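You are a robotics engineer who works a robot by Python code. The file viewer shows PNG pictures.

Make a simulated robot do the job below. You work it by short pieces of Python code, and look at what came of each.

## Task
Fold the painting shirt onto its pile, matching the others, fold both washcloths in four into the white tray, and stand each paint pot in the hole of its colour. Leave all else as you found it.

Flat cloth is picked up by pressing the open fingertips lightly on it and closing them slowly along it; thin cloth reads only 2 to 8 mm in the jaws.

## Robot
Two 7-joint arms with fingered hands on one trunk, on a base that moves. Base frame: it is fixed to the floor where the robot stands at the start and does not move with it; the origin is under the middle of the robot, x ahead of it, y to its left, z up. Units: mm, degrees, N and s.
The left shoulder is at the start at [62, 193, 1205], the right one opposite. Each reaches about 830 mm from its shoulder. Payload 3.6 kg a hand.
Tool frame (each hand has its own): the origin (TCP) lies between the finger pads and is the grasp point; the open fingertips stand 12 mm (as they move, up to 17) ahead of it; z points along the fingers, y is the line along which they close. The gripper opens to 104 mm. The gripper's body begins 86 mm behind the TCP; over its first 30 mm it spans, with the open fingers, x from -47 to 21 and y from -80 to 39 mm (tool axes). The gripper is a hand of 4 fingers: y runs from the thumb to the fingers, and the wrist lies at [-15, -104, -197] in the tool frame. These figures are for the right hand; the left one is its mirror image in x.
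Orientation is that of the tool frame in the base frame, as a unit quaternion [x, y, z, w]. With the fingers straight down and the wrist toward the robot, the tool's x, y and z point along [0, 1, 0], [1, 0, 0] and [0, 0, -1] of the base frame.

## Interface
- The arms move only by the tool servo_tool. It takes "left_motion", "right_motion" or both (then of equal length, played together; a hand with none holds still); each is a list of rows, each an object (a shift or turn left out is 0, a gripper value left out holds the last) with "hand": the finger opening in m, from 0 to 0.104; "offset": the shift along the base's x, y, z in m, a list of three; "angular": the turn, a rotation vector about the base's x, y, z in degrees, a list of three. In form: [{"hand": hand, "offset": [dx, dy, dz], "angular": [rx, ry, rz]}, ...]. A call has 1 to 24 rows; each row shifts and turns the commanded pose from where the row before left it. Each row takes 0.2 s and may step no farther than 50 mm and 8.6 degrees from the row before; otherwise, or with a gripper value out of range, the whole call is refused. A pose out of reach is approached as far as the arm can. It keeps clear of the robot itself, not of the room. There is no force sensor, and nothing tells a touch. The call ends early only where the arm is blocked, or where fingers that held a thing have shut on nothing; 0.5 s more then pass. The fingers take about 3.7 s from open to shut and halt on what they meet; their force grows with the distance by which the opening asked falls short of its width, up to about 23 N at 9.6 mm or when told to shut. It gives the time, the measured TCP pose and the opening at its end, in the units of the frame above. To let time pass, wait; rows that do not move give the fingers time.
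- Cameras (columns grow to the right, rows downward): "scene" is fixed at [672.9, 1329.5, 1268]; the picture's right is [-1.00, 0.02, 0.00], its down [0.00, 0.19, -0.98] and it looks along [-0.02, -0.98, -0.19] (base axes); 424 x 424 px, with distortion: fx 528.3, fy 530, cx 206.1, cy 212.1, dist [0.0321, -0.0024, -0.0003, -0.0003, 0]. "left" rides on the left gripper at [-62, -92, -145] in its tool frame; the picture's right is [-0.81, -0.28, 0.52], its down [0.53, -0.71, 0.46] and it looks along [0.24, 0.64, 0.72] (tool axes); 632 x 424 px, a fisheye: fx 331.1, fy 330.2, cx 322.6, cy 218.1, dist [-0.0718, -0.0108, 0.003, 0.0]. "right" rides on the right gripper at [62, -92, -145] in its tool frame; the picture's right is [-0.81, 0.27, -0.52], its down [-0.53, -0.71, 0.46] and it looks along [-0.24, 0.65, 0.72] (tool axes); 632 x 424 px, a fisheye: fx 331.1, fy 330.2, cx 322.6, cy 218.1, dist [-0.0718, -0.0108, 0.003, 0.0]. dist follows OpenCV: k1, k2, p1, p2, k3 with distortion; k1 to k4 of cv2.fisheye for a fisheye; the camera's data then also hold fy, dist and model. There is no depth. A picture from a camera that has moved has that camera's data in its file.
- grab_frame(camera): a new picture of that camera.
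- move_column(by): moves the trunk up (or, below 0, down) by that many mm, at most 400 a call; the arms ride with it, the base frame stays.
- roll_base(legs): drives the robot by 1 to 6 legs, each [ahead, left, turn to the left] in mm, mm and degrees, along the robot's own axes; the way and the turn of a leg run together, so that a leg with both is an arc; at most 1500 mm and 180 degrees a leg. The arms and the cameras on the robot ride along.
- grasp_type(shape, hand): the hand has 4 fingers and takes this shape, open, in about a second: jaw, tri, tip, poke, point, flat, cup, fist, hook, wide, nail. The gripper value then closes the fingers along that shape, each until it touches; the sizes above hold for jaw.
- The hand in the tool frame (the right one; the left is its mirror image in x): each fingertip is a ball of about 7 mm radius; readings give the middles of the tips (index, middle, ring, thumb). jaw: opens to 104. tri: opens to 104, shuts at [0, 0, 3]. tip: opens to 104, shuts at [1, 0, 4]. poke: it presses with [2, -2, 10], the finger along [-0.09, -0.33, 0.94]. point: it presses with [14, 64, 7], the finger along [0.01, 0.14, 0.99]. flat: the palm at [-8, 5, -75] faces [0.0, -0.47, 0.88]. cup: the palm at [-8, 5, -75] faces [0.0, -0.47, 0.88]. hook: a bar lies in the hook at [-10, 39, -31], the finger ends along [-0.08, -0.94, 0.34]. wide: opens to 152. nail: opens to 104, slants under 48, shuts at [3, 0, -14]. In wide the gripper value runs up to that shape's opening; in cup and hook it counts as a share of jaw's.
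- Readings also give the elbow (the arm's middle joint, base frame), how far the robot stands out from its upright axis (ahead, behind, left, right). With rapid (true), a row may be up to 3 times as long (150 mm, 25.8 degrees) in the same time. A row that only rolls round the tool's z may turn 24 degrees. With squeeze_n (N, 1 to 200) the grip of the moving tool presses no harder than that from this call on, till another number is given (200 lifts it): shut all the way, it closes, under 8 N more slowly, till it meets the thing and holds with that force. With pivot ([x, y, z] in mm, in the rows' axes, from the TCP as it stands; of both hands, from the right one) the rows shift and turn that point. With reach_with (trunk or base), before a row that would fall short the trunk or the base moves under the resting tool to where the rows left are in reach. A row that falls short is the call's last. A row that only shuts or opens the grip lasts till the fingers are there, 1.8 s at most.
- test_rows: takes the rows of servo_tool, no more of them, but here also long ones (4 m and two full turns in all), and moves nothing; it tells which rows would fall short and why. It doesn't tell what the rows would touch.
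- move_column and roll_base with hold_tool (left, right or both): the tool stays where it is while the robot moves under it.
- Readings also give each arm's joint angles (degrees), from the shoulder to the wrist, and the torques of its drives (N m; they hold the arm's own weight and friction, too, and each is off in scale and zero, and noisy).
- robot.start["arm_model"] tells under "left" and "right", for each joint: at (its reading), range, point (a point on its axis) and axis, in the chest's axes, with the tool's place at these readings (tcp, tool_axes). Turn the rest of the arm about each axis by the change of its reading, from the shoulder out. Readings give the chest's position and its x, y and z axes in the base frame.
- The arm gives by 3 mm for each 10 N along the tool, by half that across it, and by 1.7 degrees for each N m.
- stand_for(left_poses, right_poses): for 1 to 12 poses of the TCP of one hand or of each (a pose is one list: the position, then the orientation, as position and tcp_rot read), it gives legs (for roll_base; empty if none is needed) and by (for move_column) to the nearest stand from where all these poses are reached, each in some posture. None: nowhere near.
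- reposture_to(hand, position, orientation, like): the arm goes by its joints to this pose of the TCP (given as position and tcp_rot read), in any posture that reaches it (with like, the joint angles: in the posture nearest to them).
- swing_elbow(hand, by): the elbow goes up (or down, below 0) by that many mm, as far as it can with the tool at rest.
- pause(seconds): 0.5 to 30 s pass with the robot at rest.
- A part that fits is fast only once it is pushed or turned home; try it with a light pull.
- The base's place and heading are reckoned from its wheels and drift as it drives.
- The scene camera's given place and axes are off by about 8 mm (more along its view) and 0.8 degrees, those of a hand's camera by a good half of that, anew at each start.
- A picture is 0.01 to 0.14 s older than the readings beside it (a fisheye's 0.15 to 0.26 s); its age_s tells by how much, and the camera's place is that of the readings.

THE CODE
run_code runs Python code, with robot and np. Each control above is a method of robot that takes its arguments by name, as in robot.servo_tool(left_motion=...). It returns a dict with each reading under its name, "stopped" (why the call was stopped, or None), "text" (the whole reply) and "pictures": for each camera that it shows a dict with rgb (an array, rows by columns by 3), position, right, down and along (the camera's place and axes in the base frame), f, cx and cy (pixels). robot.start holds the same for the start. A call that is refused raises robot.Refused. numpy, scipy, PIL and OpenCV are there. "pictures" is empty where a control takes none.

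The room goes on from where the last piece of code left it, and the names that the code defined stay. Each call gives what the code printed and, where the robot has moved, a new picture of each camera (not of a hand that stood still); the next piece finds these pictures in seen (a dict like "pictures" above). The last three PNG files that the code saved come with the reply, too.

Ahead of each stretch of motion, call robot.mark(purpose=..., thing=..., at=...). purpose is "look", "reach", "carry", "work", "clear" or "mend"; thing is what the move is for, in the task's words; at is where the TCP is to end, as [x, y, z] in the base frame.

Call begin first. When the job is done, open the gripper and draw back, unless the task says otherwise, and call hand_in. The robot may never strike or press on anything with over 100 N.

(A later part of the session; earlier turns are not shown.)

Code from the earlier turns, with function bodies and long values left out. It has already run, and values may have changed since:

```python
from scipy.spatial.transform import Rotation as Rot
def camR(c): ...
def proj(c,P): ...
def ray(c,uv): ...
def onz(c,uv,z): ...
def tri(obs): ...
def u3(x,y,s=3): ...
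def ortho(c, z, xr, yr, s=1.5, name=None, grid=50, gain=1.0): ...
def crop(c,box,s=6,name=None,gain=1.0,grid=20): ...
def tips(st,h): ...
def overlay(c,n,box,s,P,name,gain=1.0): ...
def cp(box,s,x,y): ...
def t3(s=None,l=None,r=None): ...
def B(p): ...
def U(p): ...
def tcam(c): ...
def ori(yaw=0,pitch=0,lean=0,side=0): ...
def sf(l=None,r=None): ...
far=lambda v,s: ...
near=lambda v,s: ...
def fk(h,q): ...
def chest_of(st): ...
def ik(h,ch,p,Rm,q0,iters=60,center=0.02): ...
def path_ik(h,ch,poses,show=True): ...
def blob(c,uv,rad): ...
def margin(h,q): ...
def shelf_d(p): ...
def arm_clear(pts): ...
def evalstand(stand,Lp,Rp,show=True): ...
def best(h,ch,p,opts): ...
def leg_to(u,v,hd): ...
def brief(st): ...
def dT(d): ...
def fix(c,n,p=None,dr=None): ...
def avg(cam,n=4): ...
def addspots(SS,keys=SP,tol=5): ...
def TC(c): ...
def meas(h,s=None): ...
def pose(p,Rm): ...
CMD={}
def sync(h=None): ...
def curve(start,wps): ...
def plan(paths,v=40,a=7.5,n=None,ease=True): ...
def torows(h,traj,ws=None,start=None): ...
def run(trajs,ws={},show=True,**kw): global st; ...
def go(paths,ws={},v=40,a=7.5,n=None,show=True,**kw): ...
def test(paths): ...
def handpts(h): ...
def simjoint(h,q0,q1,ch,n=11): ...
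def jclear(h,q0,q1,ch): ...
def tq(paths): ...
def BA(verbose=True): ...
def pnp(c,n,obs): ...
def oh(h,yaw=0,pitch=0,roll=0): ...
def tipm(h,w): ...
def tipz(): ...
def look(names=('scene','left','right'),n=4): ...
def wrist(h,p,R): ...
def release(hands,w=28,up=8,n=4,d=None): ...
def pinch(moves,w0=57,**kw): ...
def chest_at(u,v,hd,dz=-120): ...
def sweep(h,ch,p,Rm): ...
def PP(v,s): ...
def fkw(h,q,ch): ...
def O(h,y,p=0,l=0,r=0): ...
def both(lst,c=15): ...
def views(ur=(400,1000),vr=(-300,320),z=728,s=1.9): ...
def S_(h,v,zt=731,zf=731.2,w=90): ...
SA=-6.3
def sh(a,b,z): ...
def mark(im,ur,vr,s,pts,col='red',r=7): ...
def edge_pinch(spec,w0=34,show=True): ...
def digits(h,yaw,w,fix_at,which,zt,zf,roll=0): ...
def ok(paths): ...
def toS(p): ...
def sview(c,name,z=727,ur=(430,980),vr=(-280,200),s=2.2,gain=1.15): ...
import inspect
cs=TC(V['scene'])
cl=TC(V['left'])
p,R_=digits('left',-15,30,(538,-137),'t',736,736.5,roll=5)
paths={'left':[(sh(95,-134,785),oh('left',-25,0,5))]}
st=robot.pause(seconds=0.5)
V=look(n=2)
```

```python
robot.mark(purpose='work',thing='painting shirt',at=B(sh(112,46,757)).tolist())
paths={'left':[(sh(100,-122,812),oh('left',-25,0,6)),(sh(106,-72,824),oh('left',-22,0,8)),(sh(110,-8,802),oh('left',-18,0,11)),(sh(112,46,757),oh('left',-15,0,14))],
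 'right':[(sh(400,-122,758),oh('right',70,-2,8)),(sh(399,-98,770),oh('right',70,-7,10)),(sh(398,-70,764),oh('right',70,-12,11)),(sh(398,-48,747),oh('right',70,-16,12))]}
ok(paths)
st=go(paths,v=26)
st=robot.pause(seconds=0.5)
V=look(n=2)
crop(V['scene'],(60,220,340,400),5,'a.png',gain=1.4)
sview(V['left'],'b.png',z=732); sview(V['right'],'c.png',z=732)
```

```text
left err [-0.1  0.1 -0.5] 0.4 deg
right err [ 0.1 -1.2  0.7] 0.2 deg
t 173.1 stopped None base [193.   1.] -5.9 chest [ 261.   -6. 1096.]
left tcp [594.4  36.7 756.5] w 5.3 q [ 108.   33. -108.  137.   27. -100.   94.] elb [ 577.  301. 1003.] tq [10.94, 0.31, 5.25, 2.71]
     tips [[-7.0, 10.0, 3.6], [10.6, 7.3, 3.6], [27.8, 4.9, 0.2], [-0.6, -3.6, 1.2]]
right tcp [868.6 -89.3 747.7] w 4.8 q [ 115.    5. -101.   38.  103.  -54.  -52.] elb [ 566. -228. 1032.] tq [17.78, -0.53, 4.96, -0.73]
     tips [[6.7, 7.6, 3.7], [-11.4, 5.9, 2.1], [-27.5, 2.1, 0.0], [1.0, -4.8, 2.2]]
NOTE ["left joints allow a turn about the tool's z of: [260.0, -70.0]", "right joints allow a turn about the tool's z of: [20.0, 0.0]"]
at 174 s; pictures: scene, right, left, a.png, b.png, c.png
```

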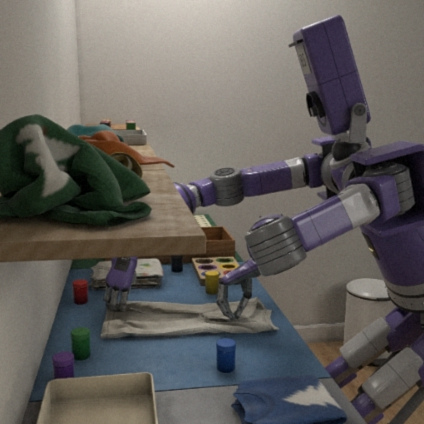

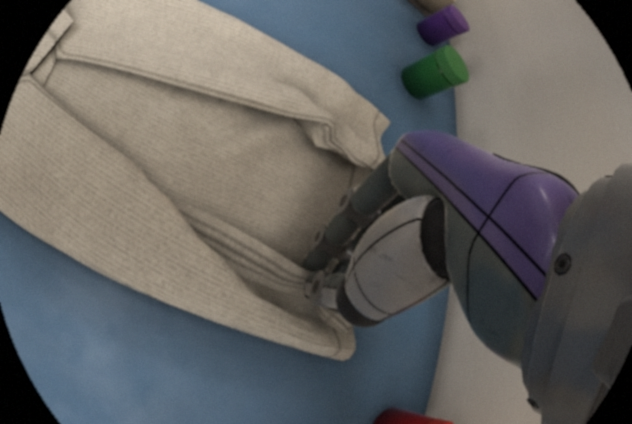

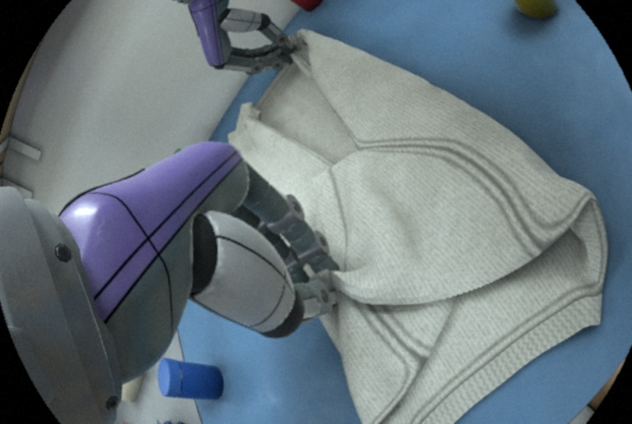

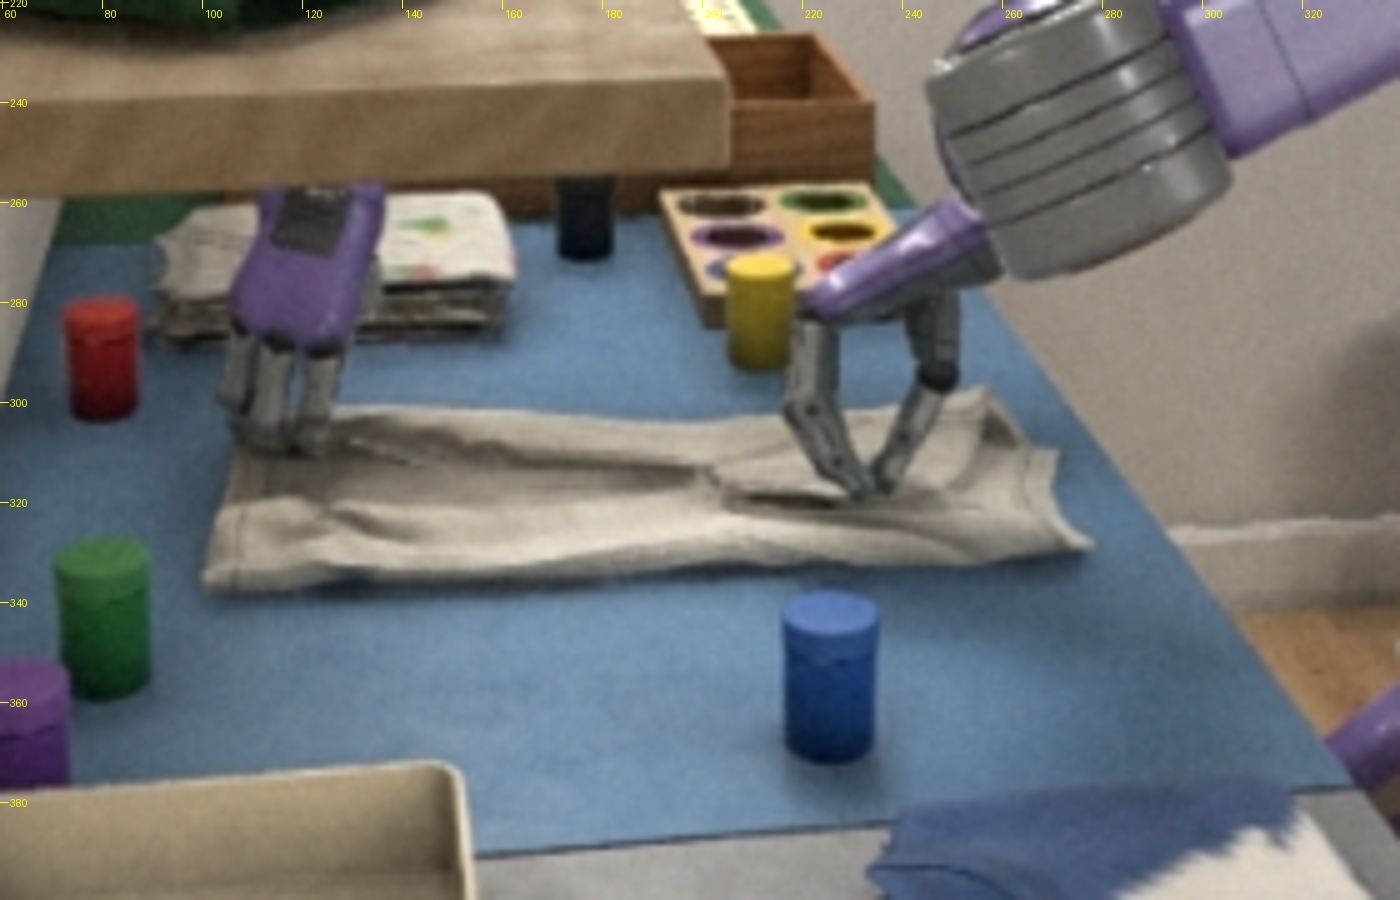

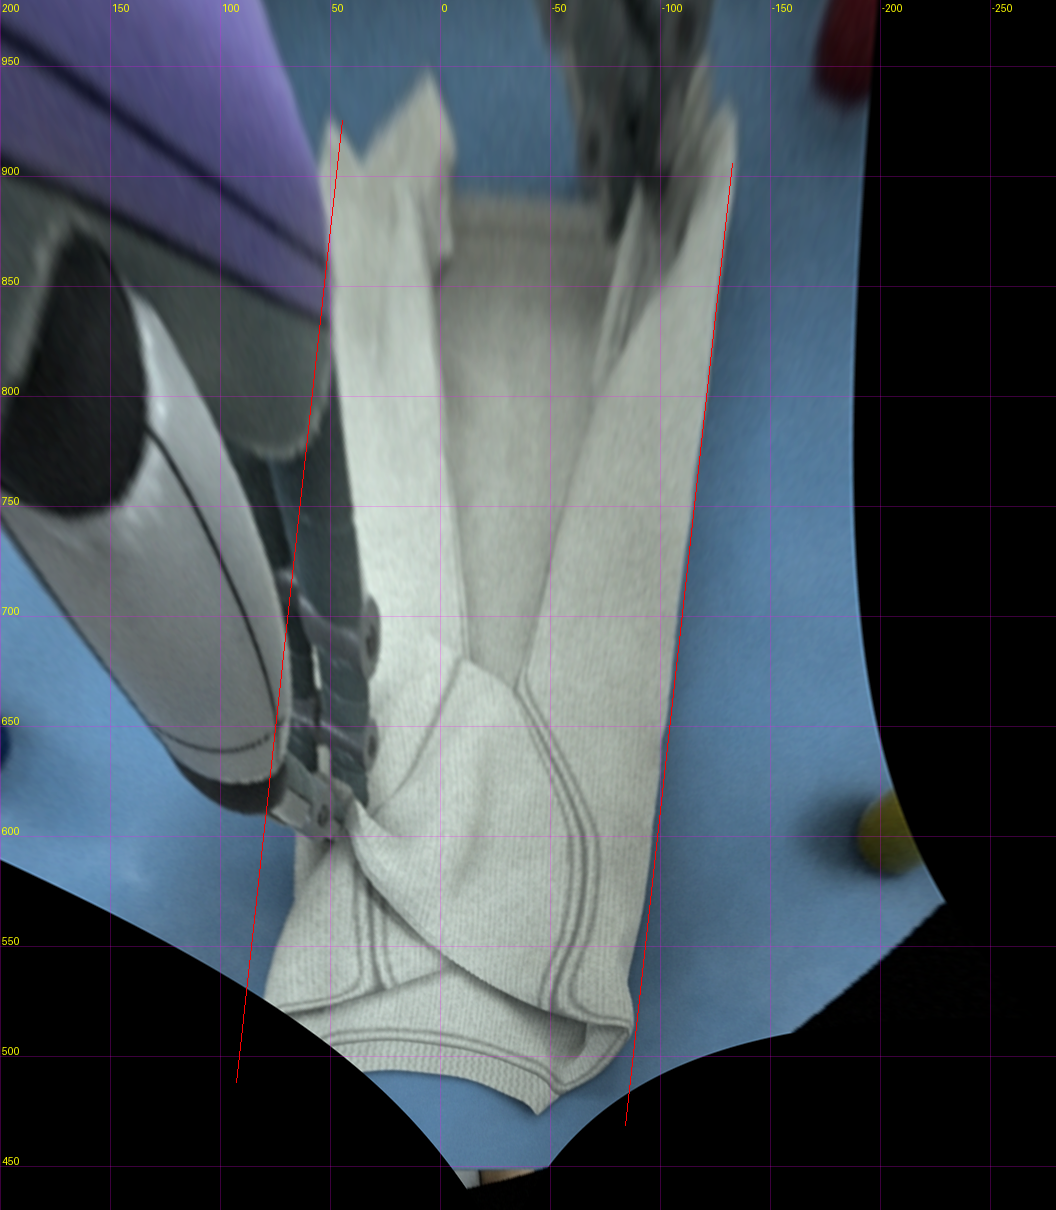

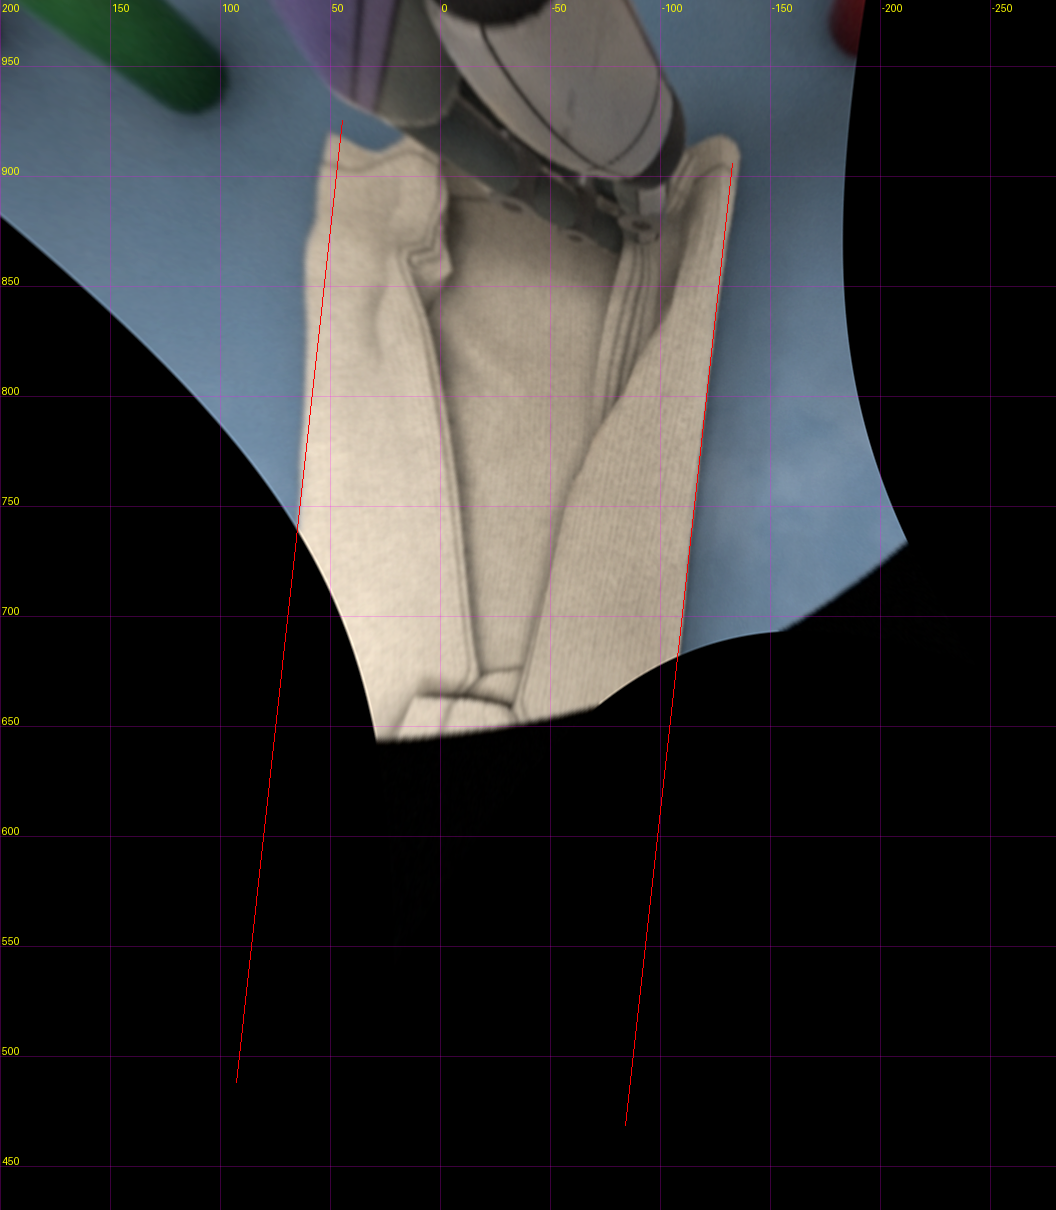

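```python
robot.mark(purpose='clear',thing='painting shirt',at=B(sh(112,46,790)).tolist())
st=release(['left','right'],26,12,5,d={'left':(0,0,0),'right':(3,7,0)})
paths={'left':[(CMD['left'][0]+[-8,8,30],oh('left',-25,0,10))],'right':[(CMD['right'][0]+[-25,-5,38],oh('right',70,-8,8))]}
ok(paths)
st=go(paths,v=25)
st=robot.pause(seconds=0.5)
V=look(n=2)
crop(V['scene'],(60,220,340,400),5,'a.png',gain=1.4)
sview(V['left'],'b.png',z=732); sview(V['right'],'c.png',z=732)
```

```text
Traceback (most recent call last):
  File "code90", line 5, in <module>
    ok(paths)
    ~~^^^^^^^
  File "code74", line 12, in ok
    if r!=['every row is in reach']: raise RuntimeError(str(r))
                                     ^^^^^^^^^^^^^^^^^^^^^^^^^^
RuntimeError: ['left hand would fall short: row 1 (row 1: joint 4 at its end (1 is at the shoulder); short by 8.0 mm and 2.0 degrees; the last pose is in reach with t']
at 175 s; pictures: scene, right, left
```

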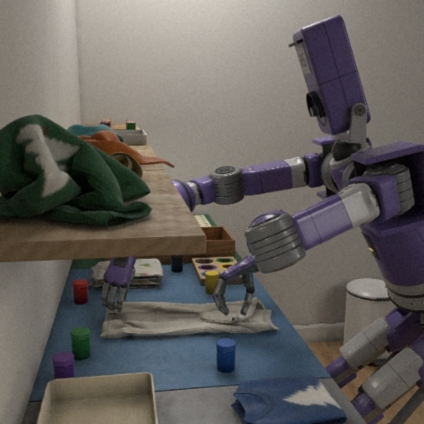

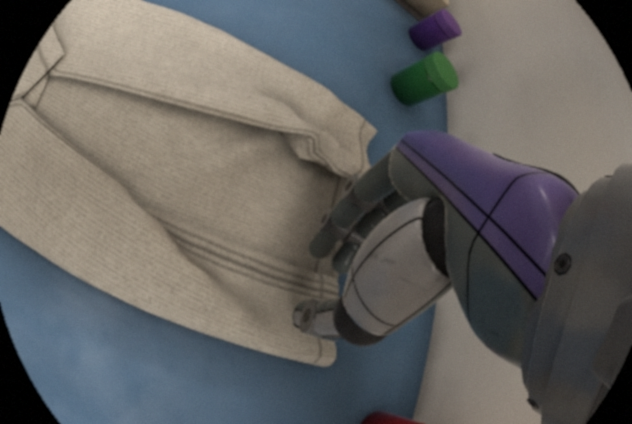

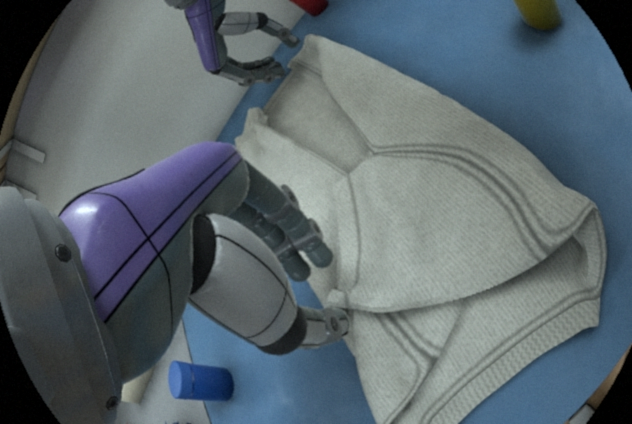

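```python
st=robot.pause(seconds=0.5)
V=look(n=3)
brief(st)
crop(V['scene'],(60,220,340,400),5,'a.png',gain=1.4)
sview(V['left'],'b.png',z=732); sview(V['right'],'c.png',z=732)
```

```text
t 175.8 stopped None base [193.   1.] -5.9 chest [ 262.   -6. 1096.]
left tcp [594.1  36.2 768.7] w 24.1 q [ 109.   33. -106.  138.   29. -102.   93.] elb [ 578.  302. 1009.] tq [11.24, 0.19, 5.34, 2.25]
     tips [[-5.9, 19.9, 4.2], [11.0, 19.7, 3.3], [27.7, 20.1, 0.2], [-0.3, -21.1, 2.6]]
right tcp [872.  -81.5 759.8] w 27.0 q [ 116.    3. -100.   36.  103.  -55.  -52.] elb [ 567. -220. 1037.] tq [17.27, -0.74, 4.86, -0.87]
     tips [[5.3, 20.3, 3.7], [-11.5, 20.3, 3.8], [-28.5, 21.1, 0.0], [0.1, -22.0, 3.4]]
at 176 s; pictures: scene, a.png, b.png, c.png
```

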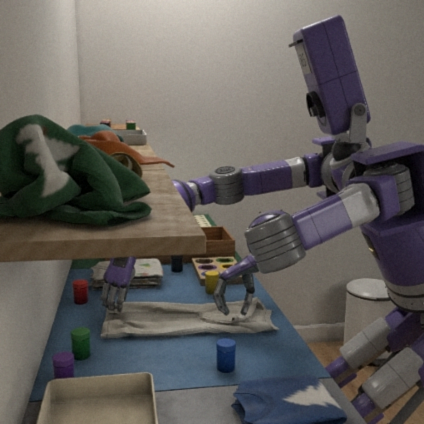

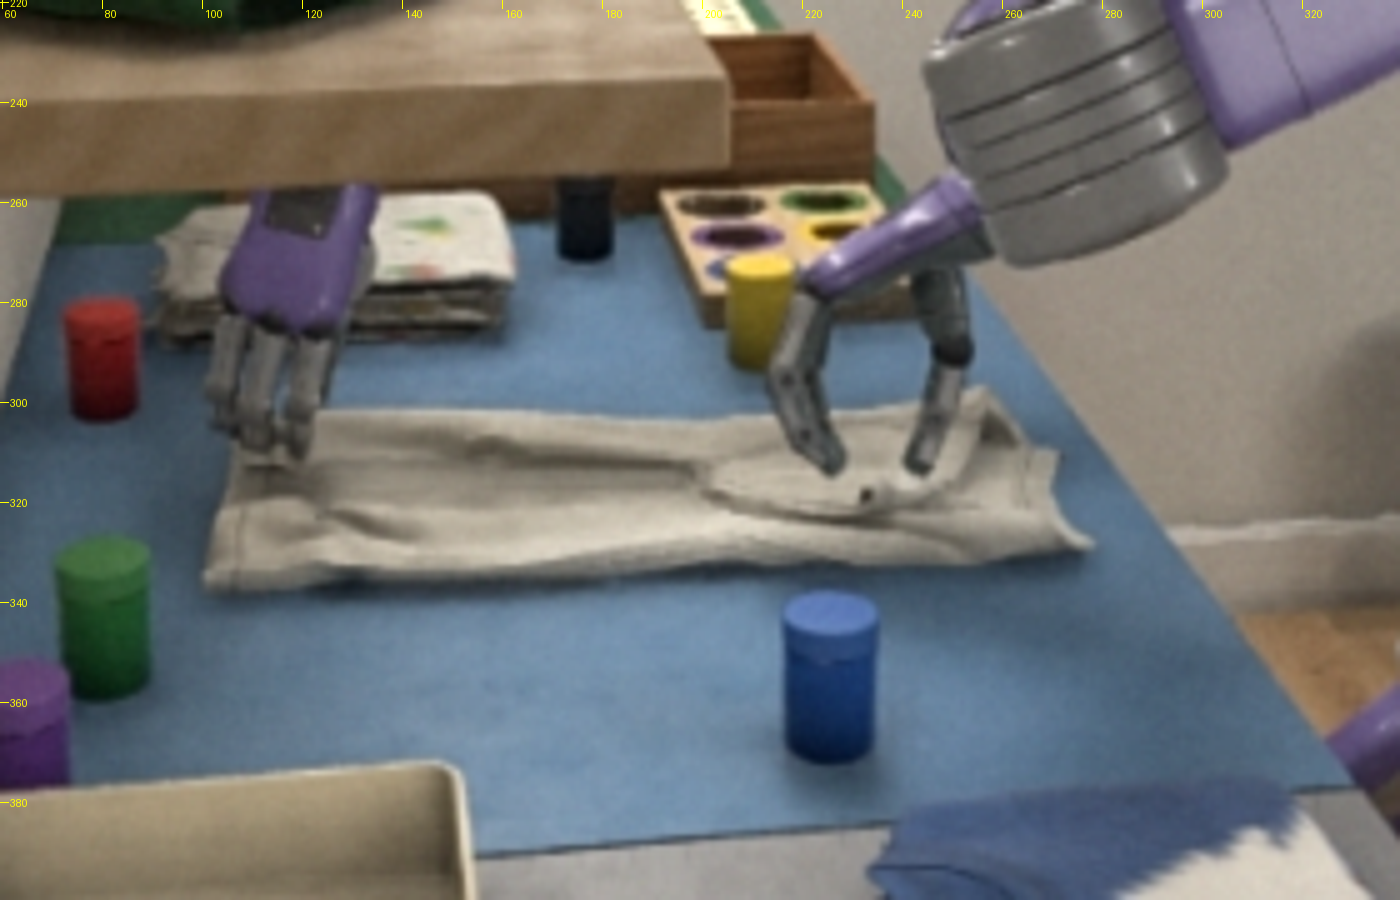

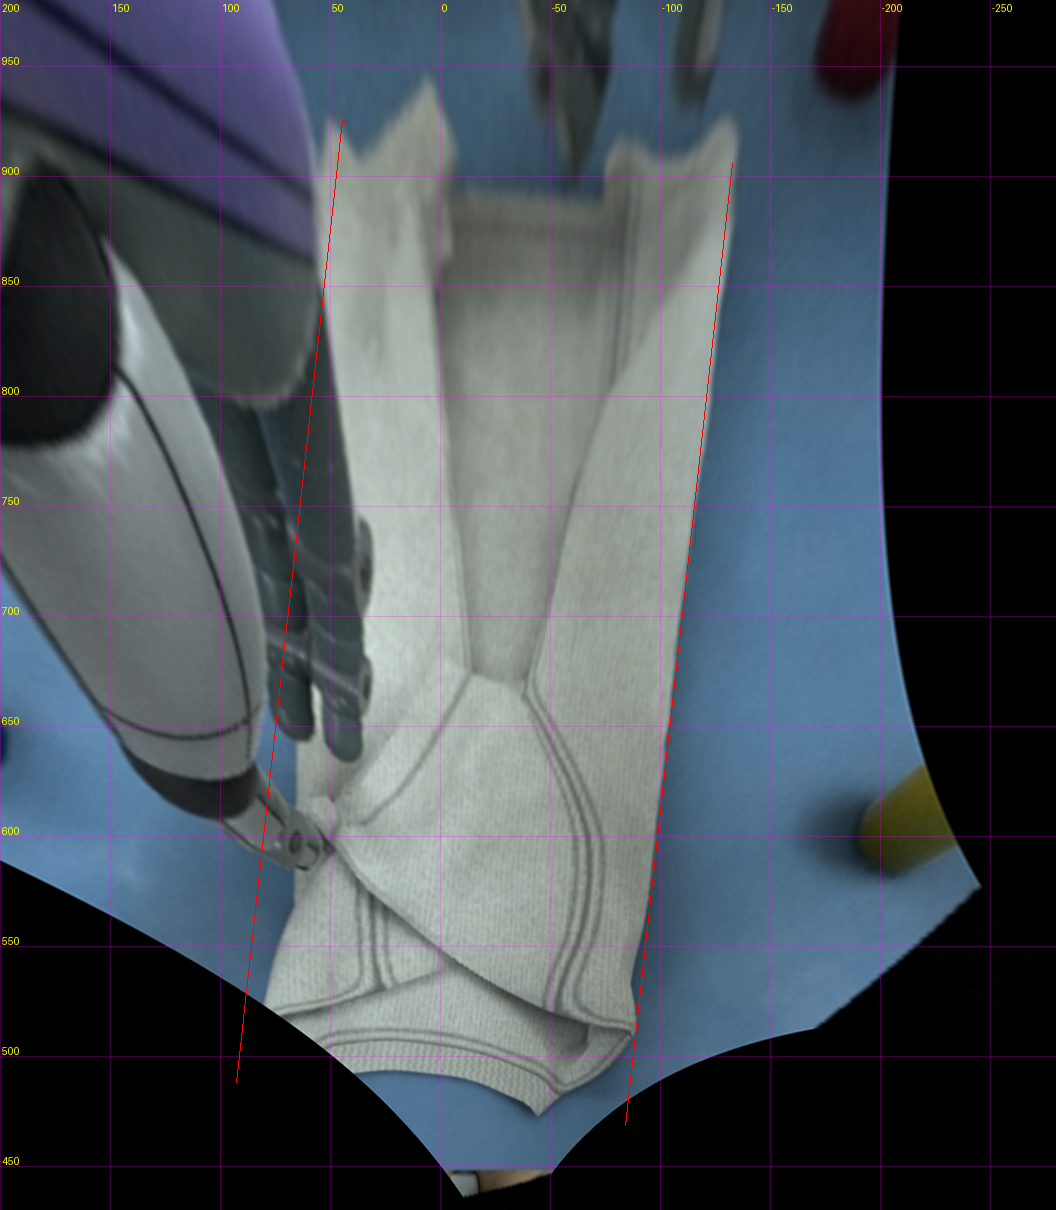

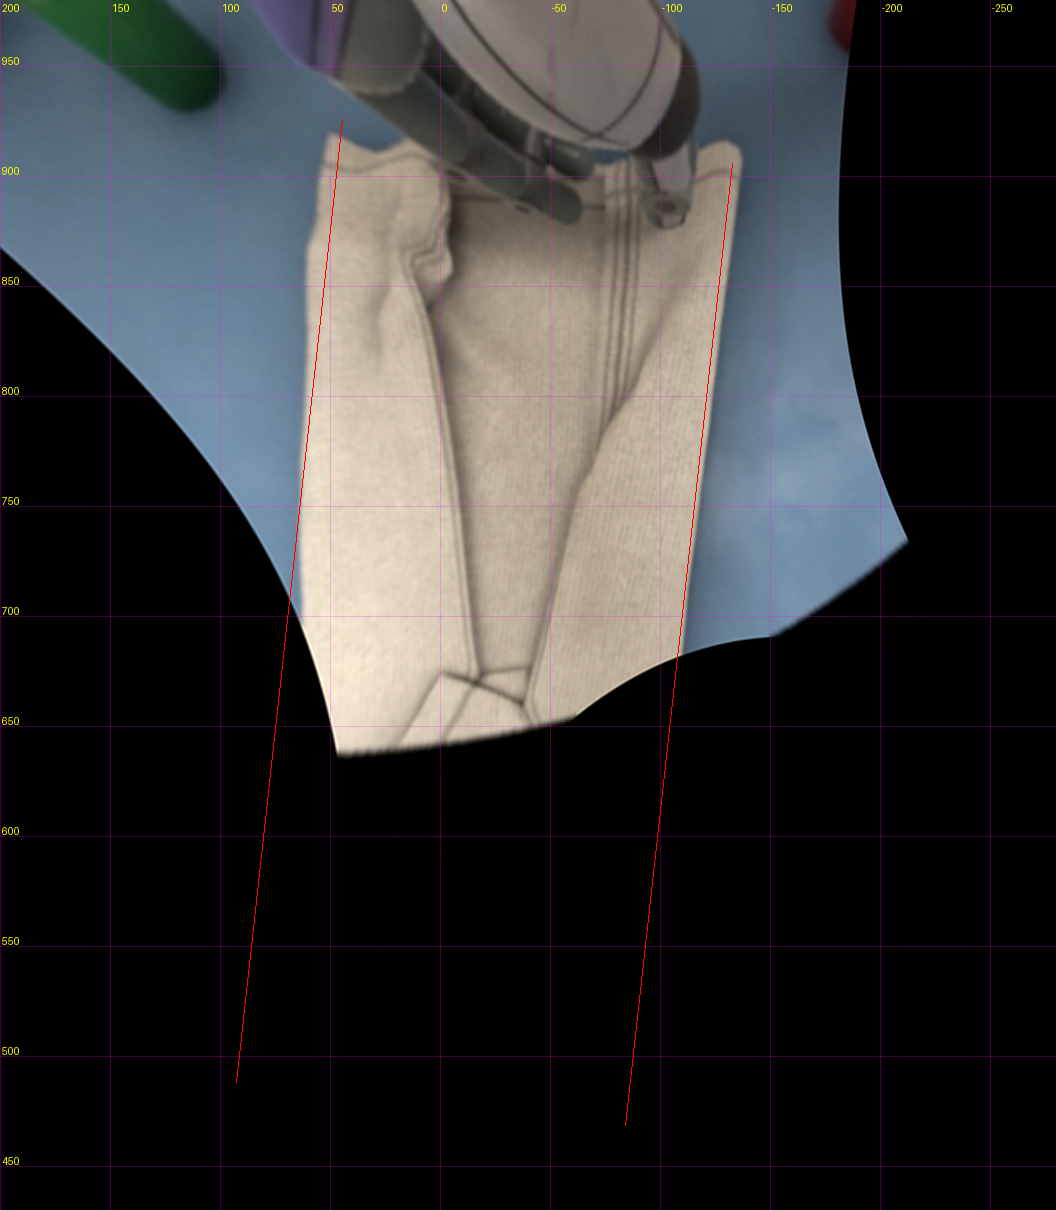

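```python
def OS(h,y,p=0,l=0,r=0):
    return Rot.from_euler('z',SA,degrees=True).as_matrix()@O(h,y,p,l,r)
def bothS(lst,c=0):
    return {h:[(sh(a,c+s*hf,z),OS(h,*o)) for a,hf,z,o in lst] for h,s in (('left',1),('right',-1))}
P=bothS([(430,75,735,(12,0,0,3)),(430,75,735,(12,8,0,3)),(380,75,820,(12,10,0,3)),(280,75,880,(12,15,0,3))])
print(evalstand((193,1,-5.9,-120),P['left'],P['right']))
for back in (150,200):
    P=bothS([(280-back,75,880,(12,15,0,3)),(25,75,757,(12,25,0,3)),(25,75,790,(12,25,0,3)),(216,75,740,(12,0,0,3)),(216,75,980,(12,10,0,3))])
    print(back,evalstand((193-back*.995,1+back*.103,-5.9,-120),P['left'],P['right']))
```

```text
left [913.6  31.4 735. ] m 44 [106.  21. -87.  58.  55. -47.  35.] elb [592. 241. 996.] ez 890..1095 shelf 181
   left [913.6  31.4 735. ] m 49 [106.  26. -92.  67.  43. -41.  50.] elb [586. 266. 996.] ez 862..1103 shelf 196
   left [863.9  36.8 820. ] m 52 [ 98.  35. -70.  92.  35. -62.  46.] elb [561. 315. 979.] ez 845..1180 shelf 141
   left [764.5  47.8 880. ] m 21 [ 64.  17. -22. 123.  13. -93.  19.] elb [480. 246. 838.] ez 814..1228 shelf 182
   right [ 897.2 -117.7  735. ] m 36 [106.  13. -88.  54.  52. -50.  41.] elb [ 548. -273.  995.] ez 899..1089 shelf 189
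   right [ 897.2 -117.7  735. ] m 41 [103.  18. -87.  64.  37. -47.  52.] elb [ 536. -297.  981.] ez 870..1094 shelf 210
   right [ 847.5 -112.2  820. ] m 51 [111.  28. -88.  89.  37. -61.  62.] elb [ 525. -350. 1023.] ez 851..1186 shelf 151
   right [ 748.1 -101.3  880. ] m 24 [ 144.   31. -122.  120.   37.  -62.  100.] elb [ 509. -366. 1171.] ez 819..1264 shelf 204
20.876234386883695
   left [615.4  64.3 880. ] m 21 [ 64.  17. -22. 123.  13. -93.  19.] elb [331. 263. 838.] ez 814..1228 shelf 321
   left [511.1  75.8 757. ] m 8 [ 15. -13.  -3. 136.   3. -57. -22.] elb [ 73. 134. 788.] ez 777..1074 shelf 499
   left [511.1  75.8 790. ] m 4 [ 18. -15.  -4. 140.   1. -65. -22.] elb [ 90. 124. 786.] ez 774..1102 shelf 484
   left [700.9  54.8 740. ] m 55 [105.  32. -89.  82.  45. -55.  50.] elb [426. 313. 997.] ez 840..1131 shelf 262
   left [700.9  54.8 980. ] m 44 [126.  39. -80.  97.  57. -70.  49.] elb [ 425.  345. 1101.] ez 921..1279 shelf 210
   right [599.  -84.8 880. ] m 24 [ 144.   31. -122.  120.   37.  -62.  100.] elb [ 360. -349. 1171.] ez 819..1265 shelf 345
   right [494.6 -73.3 757. ] m 12 [ 118.   27. -132.  132.   -4.  -90.  119.] elb [ 378. -336. 1041.] ez 773..1103 shelf 413
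   right [494.6 -73.3 790. ] m 8 [ 131.   21. -138.  136.    4.  -91.  128.] elb [ 395. -309. 1105.] ez 772..1137 shelf 388
   right [684.5 -94.2 740. ] m 46 [106.  23. -90.  79.  43. -58.  56.] elb [ 380. -310.  994.] ez 846..1131 shelf 278
   right [684.5 -94.2 980. ] m 42 [128.  30. -83.  94.  55. -73.  56.] elb [ 378. -342. 1111.] ez 926..1290 shelf 234
150 3.8505179846117414
   left [565.7  69.8 880. ] m 21 [ 64.  17. -22. 123.  13. -93.  19.] elb [281. 268. 838.] ez 814..1228 shelf 369
   left [511.1  75.8 757. ] m 17 [ 26.  -6.  -5. 127.   2. -58. -12.] elb [ 81. 169. 774.] ez 771..1096 shelf 499
   left [511.1  75.8 790. ] m 13 [ 29.  -6.  -6. 131.   1. -66. -11.] elb [ 98. 166. 774.] ez 771..1124 shelf 484
   left [700.9  54.8 740. ] m 48 [106.  25. -87.  65.  52. -49.  39.] elb [390. 278. 998.] ez 877..1110 shelf 262
   left [700.9  54.8 980. ] m 46 [121.  32. -73.  82.  55. -69.  38.] elb [ 391.  315. 1081.] ez 949..1257 shelf 210
   right [549.3 -79.3 880. ] m 24 [ 144.   31. -122.  120.   37.  -62.  100.] elb [ 310. -344. 1171.] ez 819..1265 shelf 393
   right [494.6 -73.3 757. ] m 20 [ 118.   30. -127.  124.   -2.  -80.  114.] elb [ 322. -343. 1042.] ez 771..1120 shelf 469
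   right [494.6 -73.3 790. ] m 16 [ 128.   28. -131.  128.    4.  -80.  119.] elb [ 331. -334. 1089.] ez 772..1154 shelf 453
   right [684.5 -94.2 740. ] m 39 [107.  16. -88.  61.  49. -52.  45.] elb [ 346. -267.  997.] ez 886..1104 shelf 278
   right [684.5 -94.2 980. ] m 44 [126.  24. -80.  79.  55. -69.  47.] elb [ 343. -309. 1102.] ez 956..1261 shelf 234
200 12.539669409552744
at 176 s; pictures: none, as the robot has not moved
```

```python
robot.mark(purpose='reach',thing='painting shirt',at=B(sh(432,75,735)).tolist())
paths={'left':[(sh(200,68,792),OS('left',11,0,0,8)),(sh(340,78,795),OS('left',12,2,0,4)),(sh(428,78,772),OS('left',12,3,0,3))],
       'right':[(sh(408,-58,780),OS('right',58,-8,0,8)),(sh(420,-72,782),OS('right',28,0,0,4)),(sh(432,-76,772),OS('right',12,3,0,3))]}
ok(paths)
st=go(paths,{'left':40,'right':40},v=38)
st=robot.pause(seconds=0.5)
V=look(n=3)
crop(V['scene'],(70,270,190,350),10,'a.png',gain=1.4,grid=10)
ortho(TC(V['left']),734,(800,1000),(-170,90),4,'b.png',grid=20,gain=1.2); ortho(TC(V['right']),734,(800,1000),(-170,90),4,'c.png',grid=20,gain=1.3)
```

```text
left err [-0.  -0.4 -0. ] 0.3 deg
right err [ 0.6 -0.4  1.6] 0.3 deg
t 178.4 stopped None base [193.   1.] -5.9 chest [ 261.   -6. 1096.]
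left tcp [912.1  33.5 772. ] w 36.7 q [114.  26. -97.  67.  57. -46.  44.] elb [ 597.  263. 1033.] tq [18.4, 1.33, 6.56, 0.19]
     tips [[-6.3, 26.0, 3.8], [11.6, 26.8, 3.4], [28.1, 27.7, -0.3], [-0.2, -27.9, 3.3]]
right tcp [ 899.9 -120.1  773.6] w 39.9 q [ 125.   13. -120.   62.   68.  -37.   58.] elb [ 562. -278. 1080.] tq [16.68, -0.61, 6.36, -2.53]
     tips [[6.2, 27.8, 4.4], [-11.6, 26.7, 4.4], [-28.8, 28.1, 0.4], [-0.5, -28.5, 2.4]]
NOTE ["left joints allow a turn about the tool's z of: [50.0, -70.0]", "right joints allow a turn about the tool's z of: [60.0, -10.0]"]
at 179 s; pictures: scene, right, left, a.png, b.png, c.png
```

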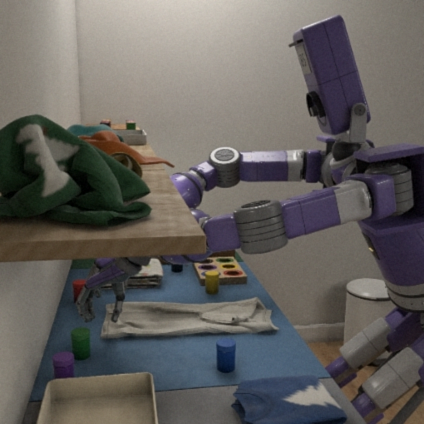

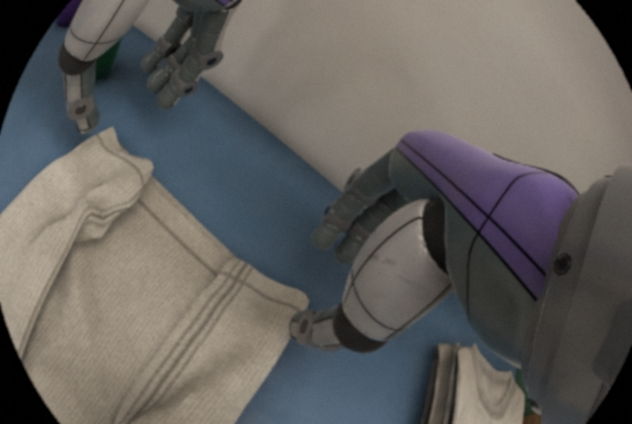

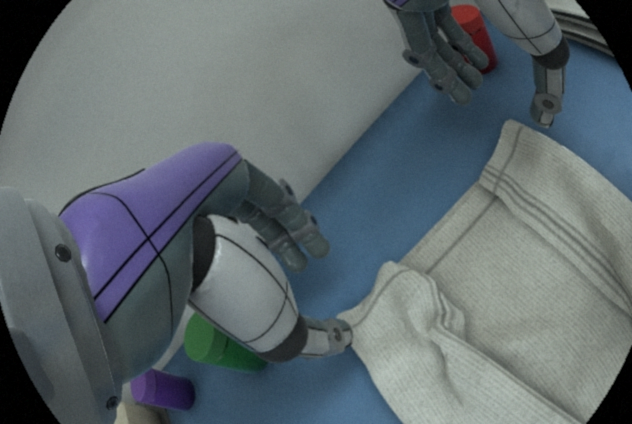

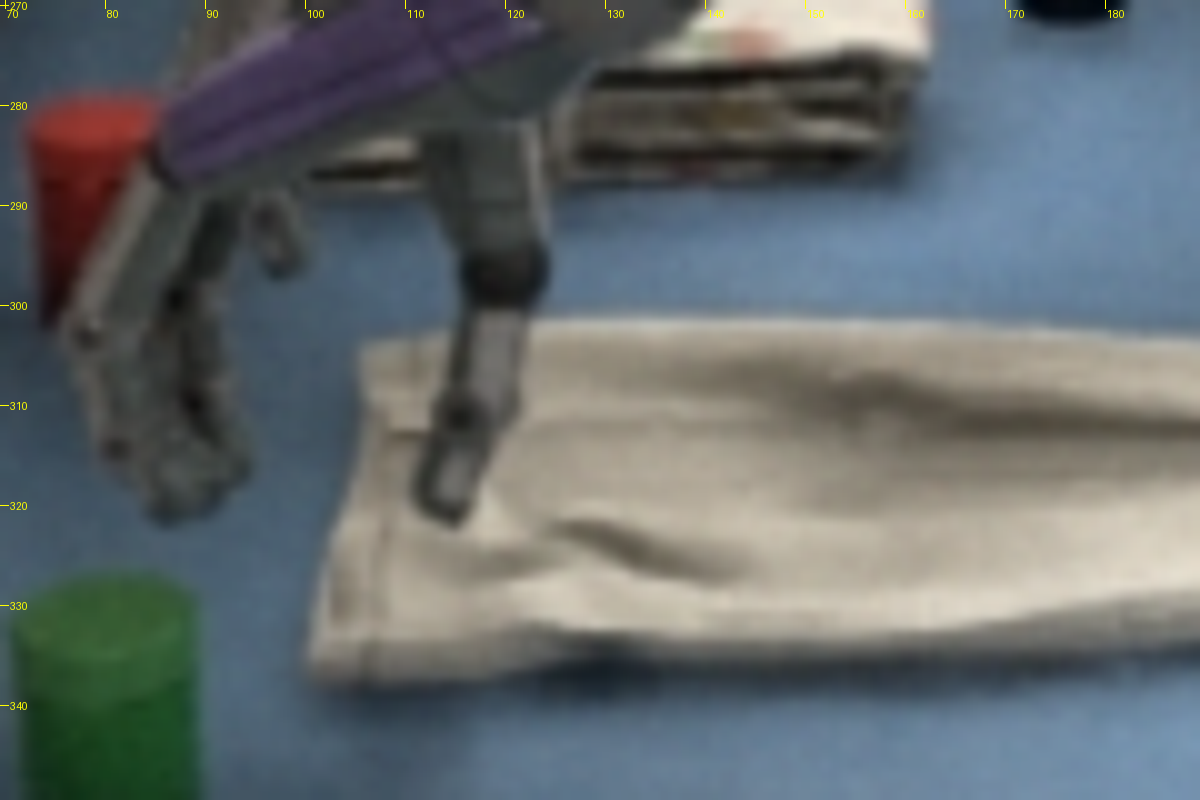

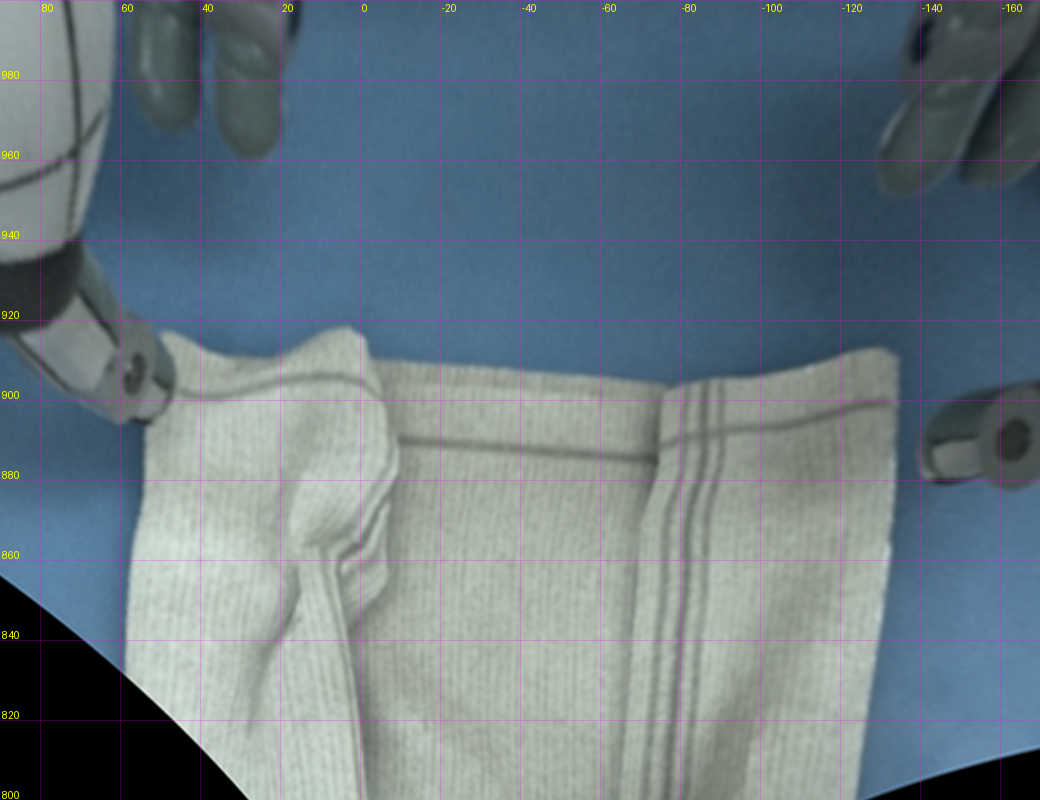

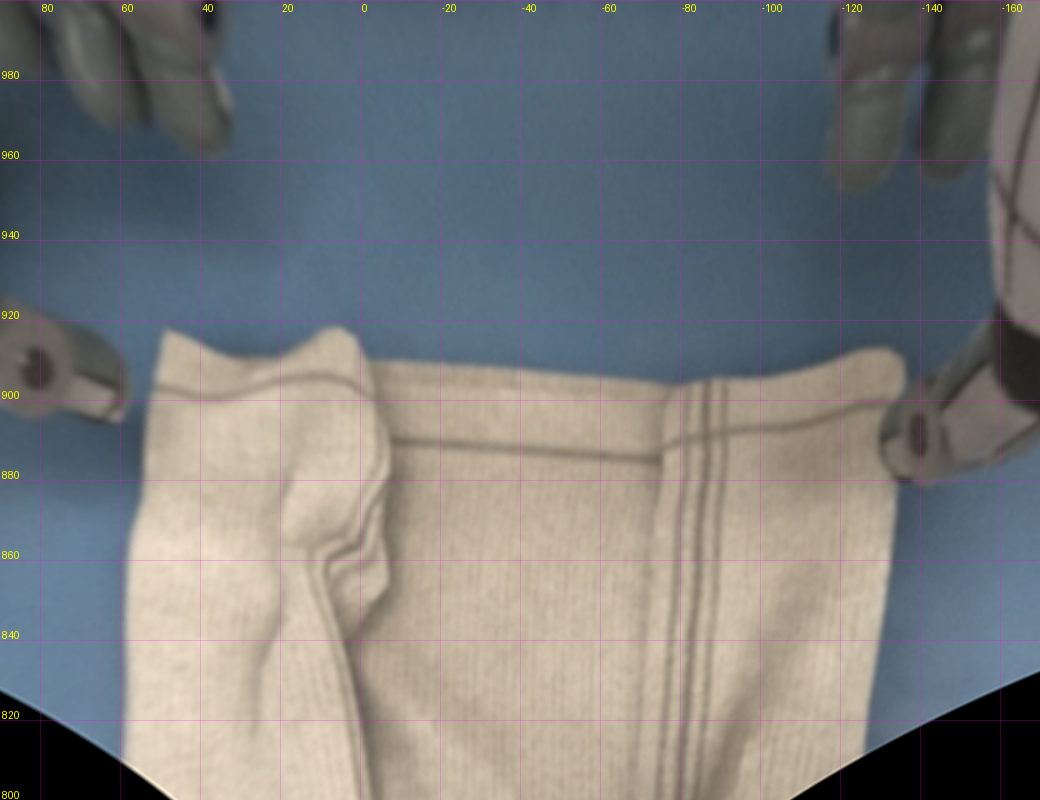

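```python
spec={'left':(-17,(884,38),'t',731.5,727.5),'right':(6,(881,-118),'t',730.5,726.5)}
G={h:digits(h,s[0],40,s[1],s[2],s[3],s[4],roll=2) for h,s in spec.items()}
print({h:g[0] for h,g in G.items()})
paths={h:[(g[0]+[0,0,14],g[1]),g] for h,g in G.items()}
ok(paths)
st=go(paths,v=14,show=False)
tipz()
```

```text
{'left': array([910.4,  29.8, 733.1]), 'right': array([ 908.5, -115. ,  732.1])}
left [728.6 729.6 733.7 732.2] [17.38, 0.22, 4.89, 0.3, -0.06, 0.29, -0.05]
right [727.5 728.2 732.7 732.7] [16.64, -0.42, 4.68, -1.48, -0.16, 0.4, -0.17]
at 181 s; pictures: scene, right, left
```

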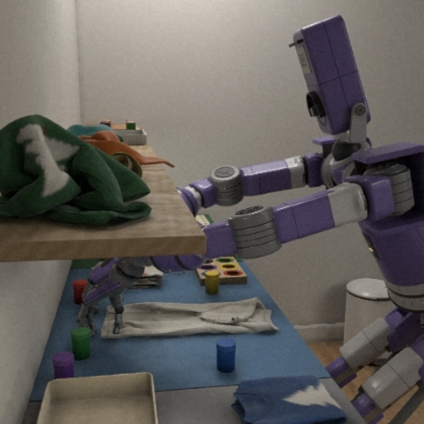

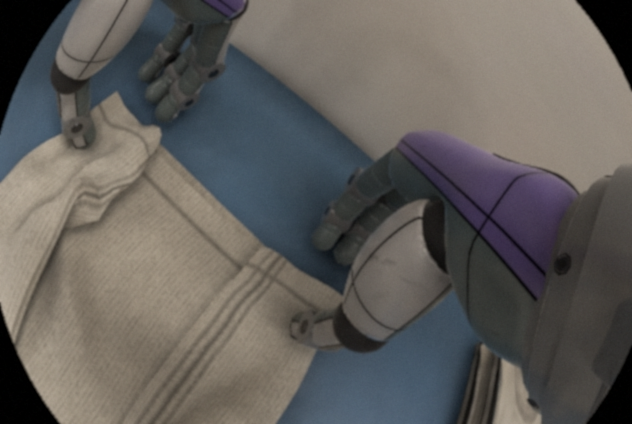

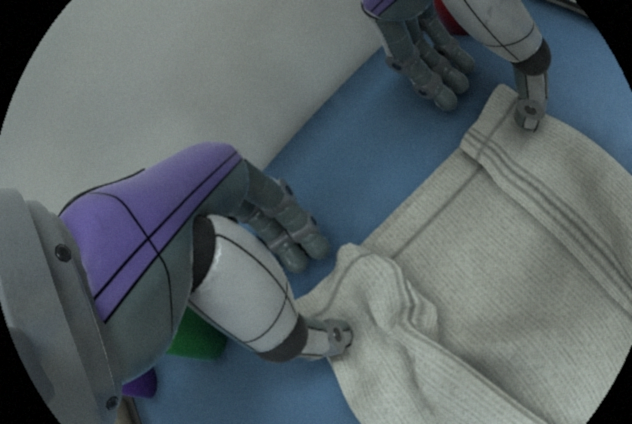

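```python
st=edge_pinch(spec,w0=40)
st=robot.pause(seconds=0.5)
V=look(('left','right'),n=2)
crop(V['left'],(240,200,440,370),5,'b.png',gain=1.3); crop(V['right'],(200,200,400,370),5,'c.png',gain=1.5)
crop(V['scene'],(70,270,190,350),10,'a.png',gain=1.4,grid=10)
```

```text
left err [ 0.1 -0.2  0.6] 0.2 deg
right err [ 0.6 -0.2  0.6] 0.4 deg
t 182.6 stopped None base [193.   1.] -5.9 chest [ 261.   -6. 1096.]
left tcp [894.4  33.9 732.7] w 15.6 q [112.  23. -98.  62.  62. -47.  42.] elb [ 598.  249. 1019.] tq [18.15, 0.19, 5.96, 0.02]
     tips [[-6.5, 11.9, 3.2], [11.1, 14.1, 1.8], [27.5, 11.4, 0.1], [-0.3, -2.6, -0.4]]
right tcp [ 892.3 -117.7  731.7] w 16.1 q [ 118.   10. -114.   52.   75.  -40.   44.] elb [ 562. -262. 1042.] tq [16.07, -0.88, 5.24, -1.87]
     tips [[6.8, 11.9, 2.6], [-11.7, 13.1, 3.0], [-28.4, 11.4, 0.7], [0.9, -3.7, -1.3]]
NOTE ["left joints allow a turn about the tool's z of: [50.0, -50.0]", "right joints allow a turn about the tool's z of: [50.0, -20.0]"]
Traceback (most recent call last):
  File "code96", line 6, in <module>
    crop(V['scene'],(70,270,190,350),10,'a.png',gain=1.4,grid=10)
         ~^^^^^^^^^
KeyError: 'scene'
at 183 s; pictures: scene, right, left, b.png, c.png
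```

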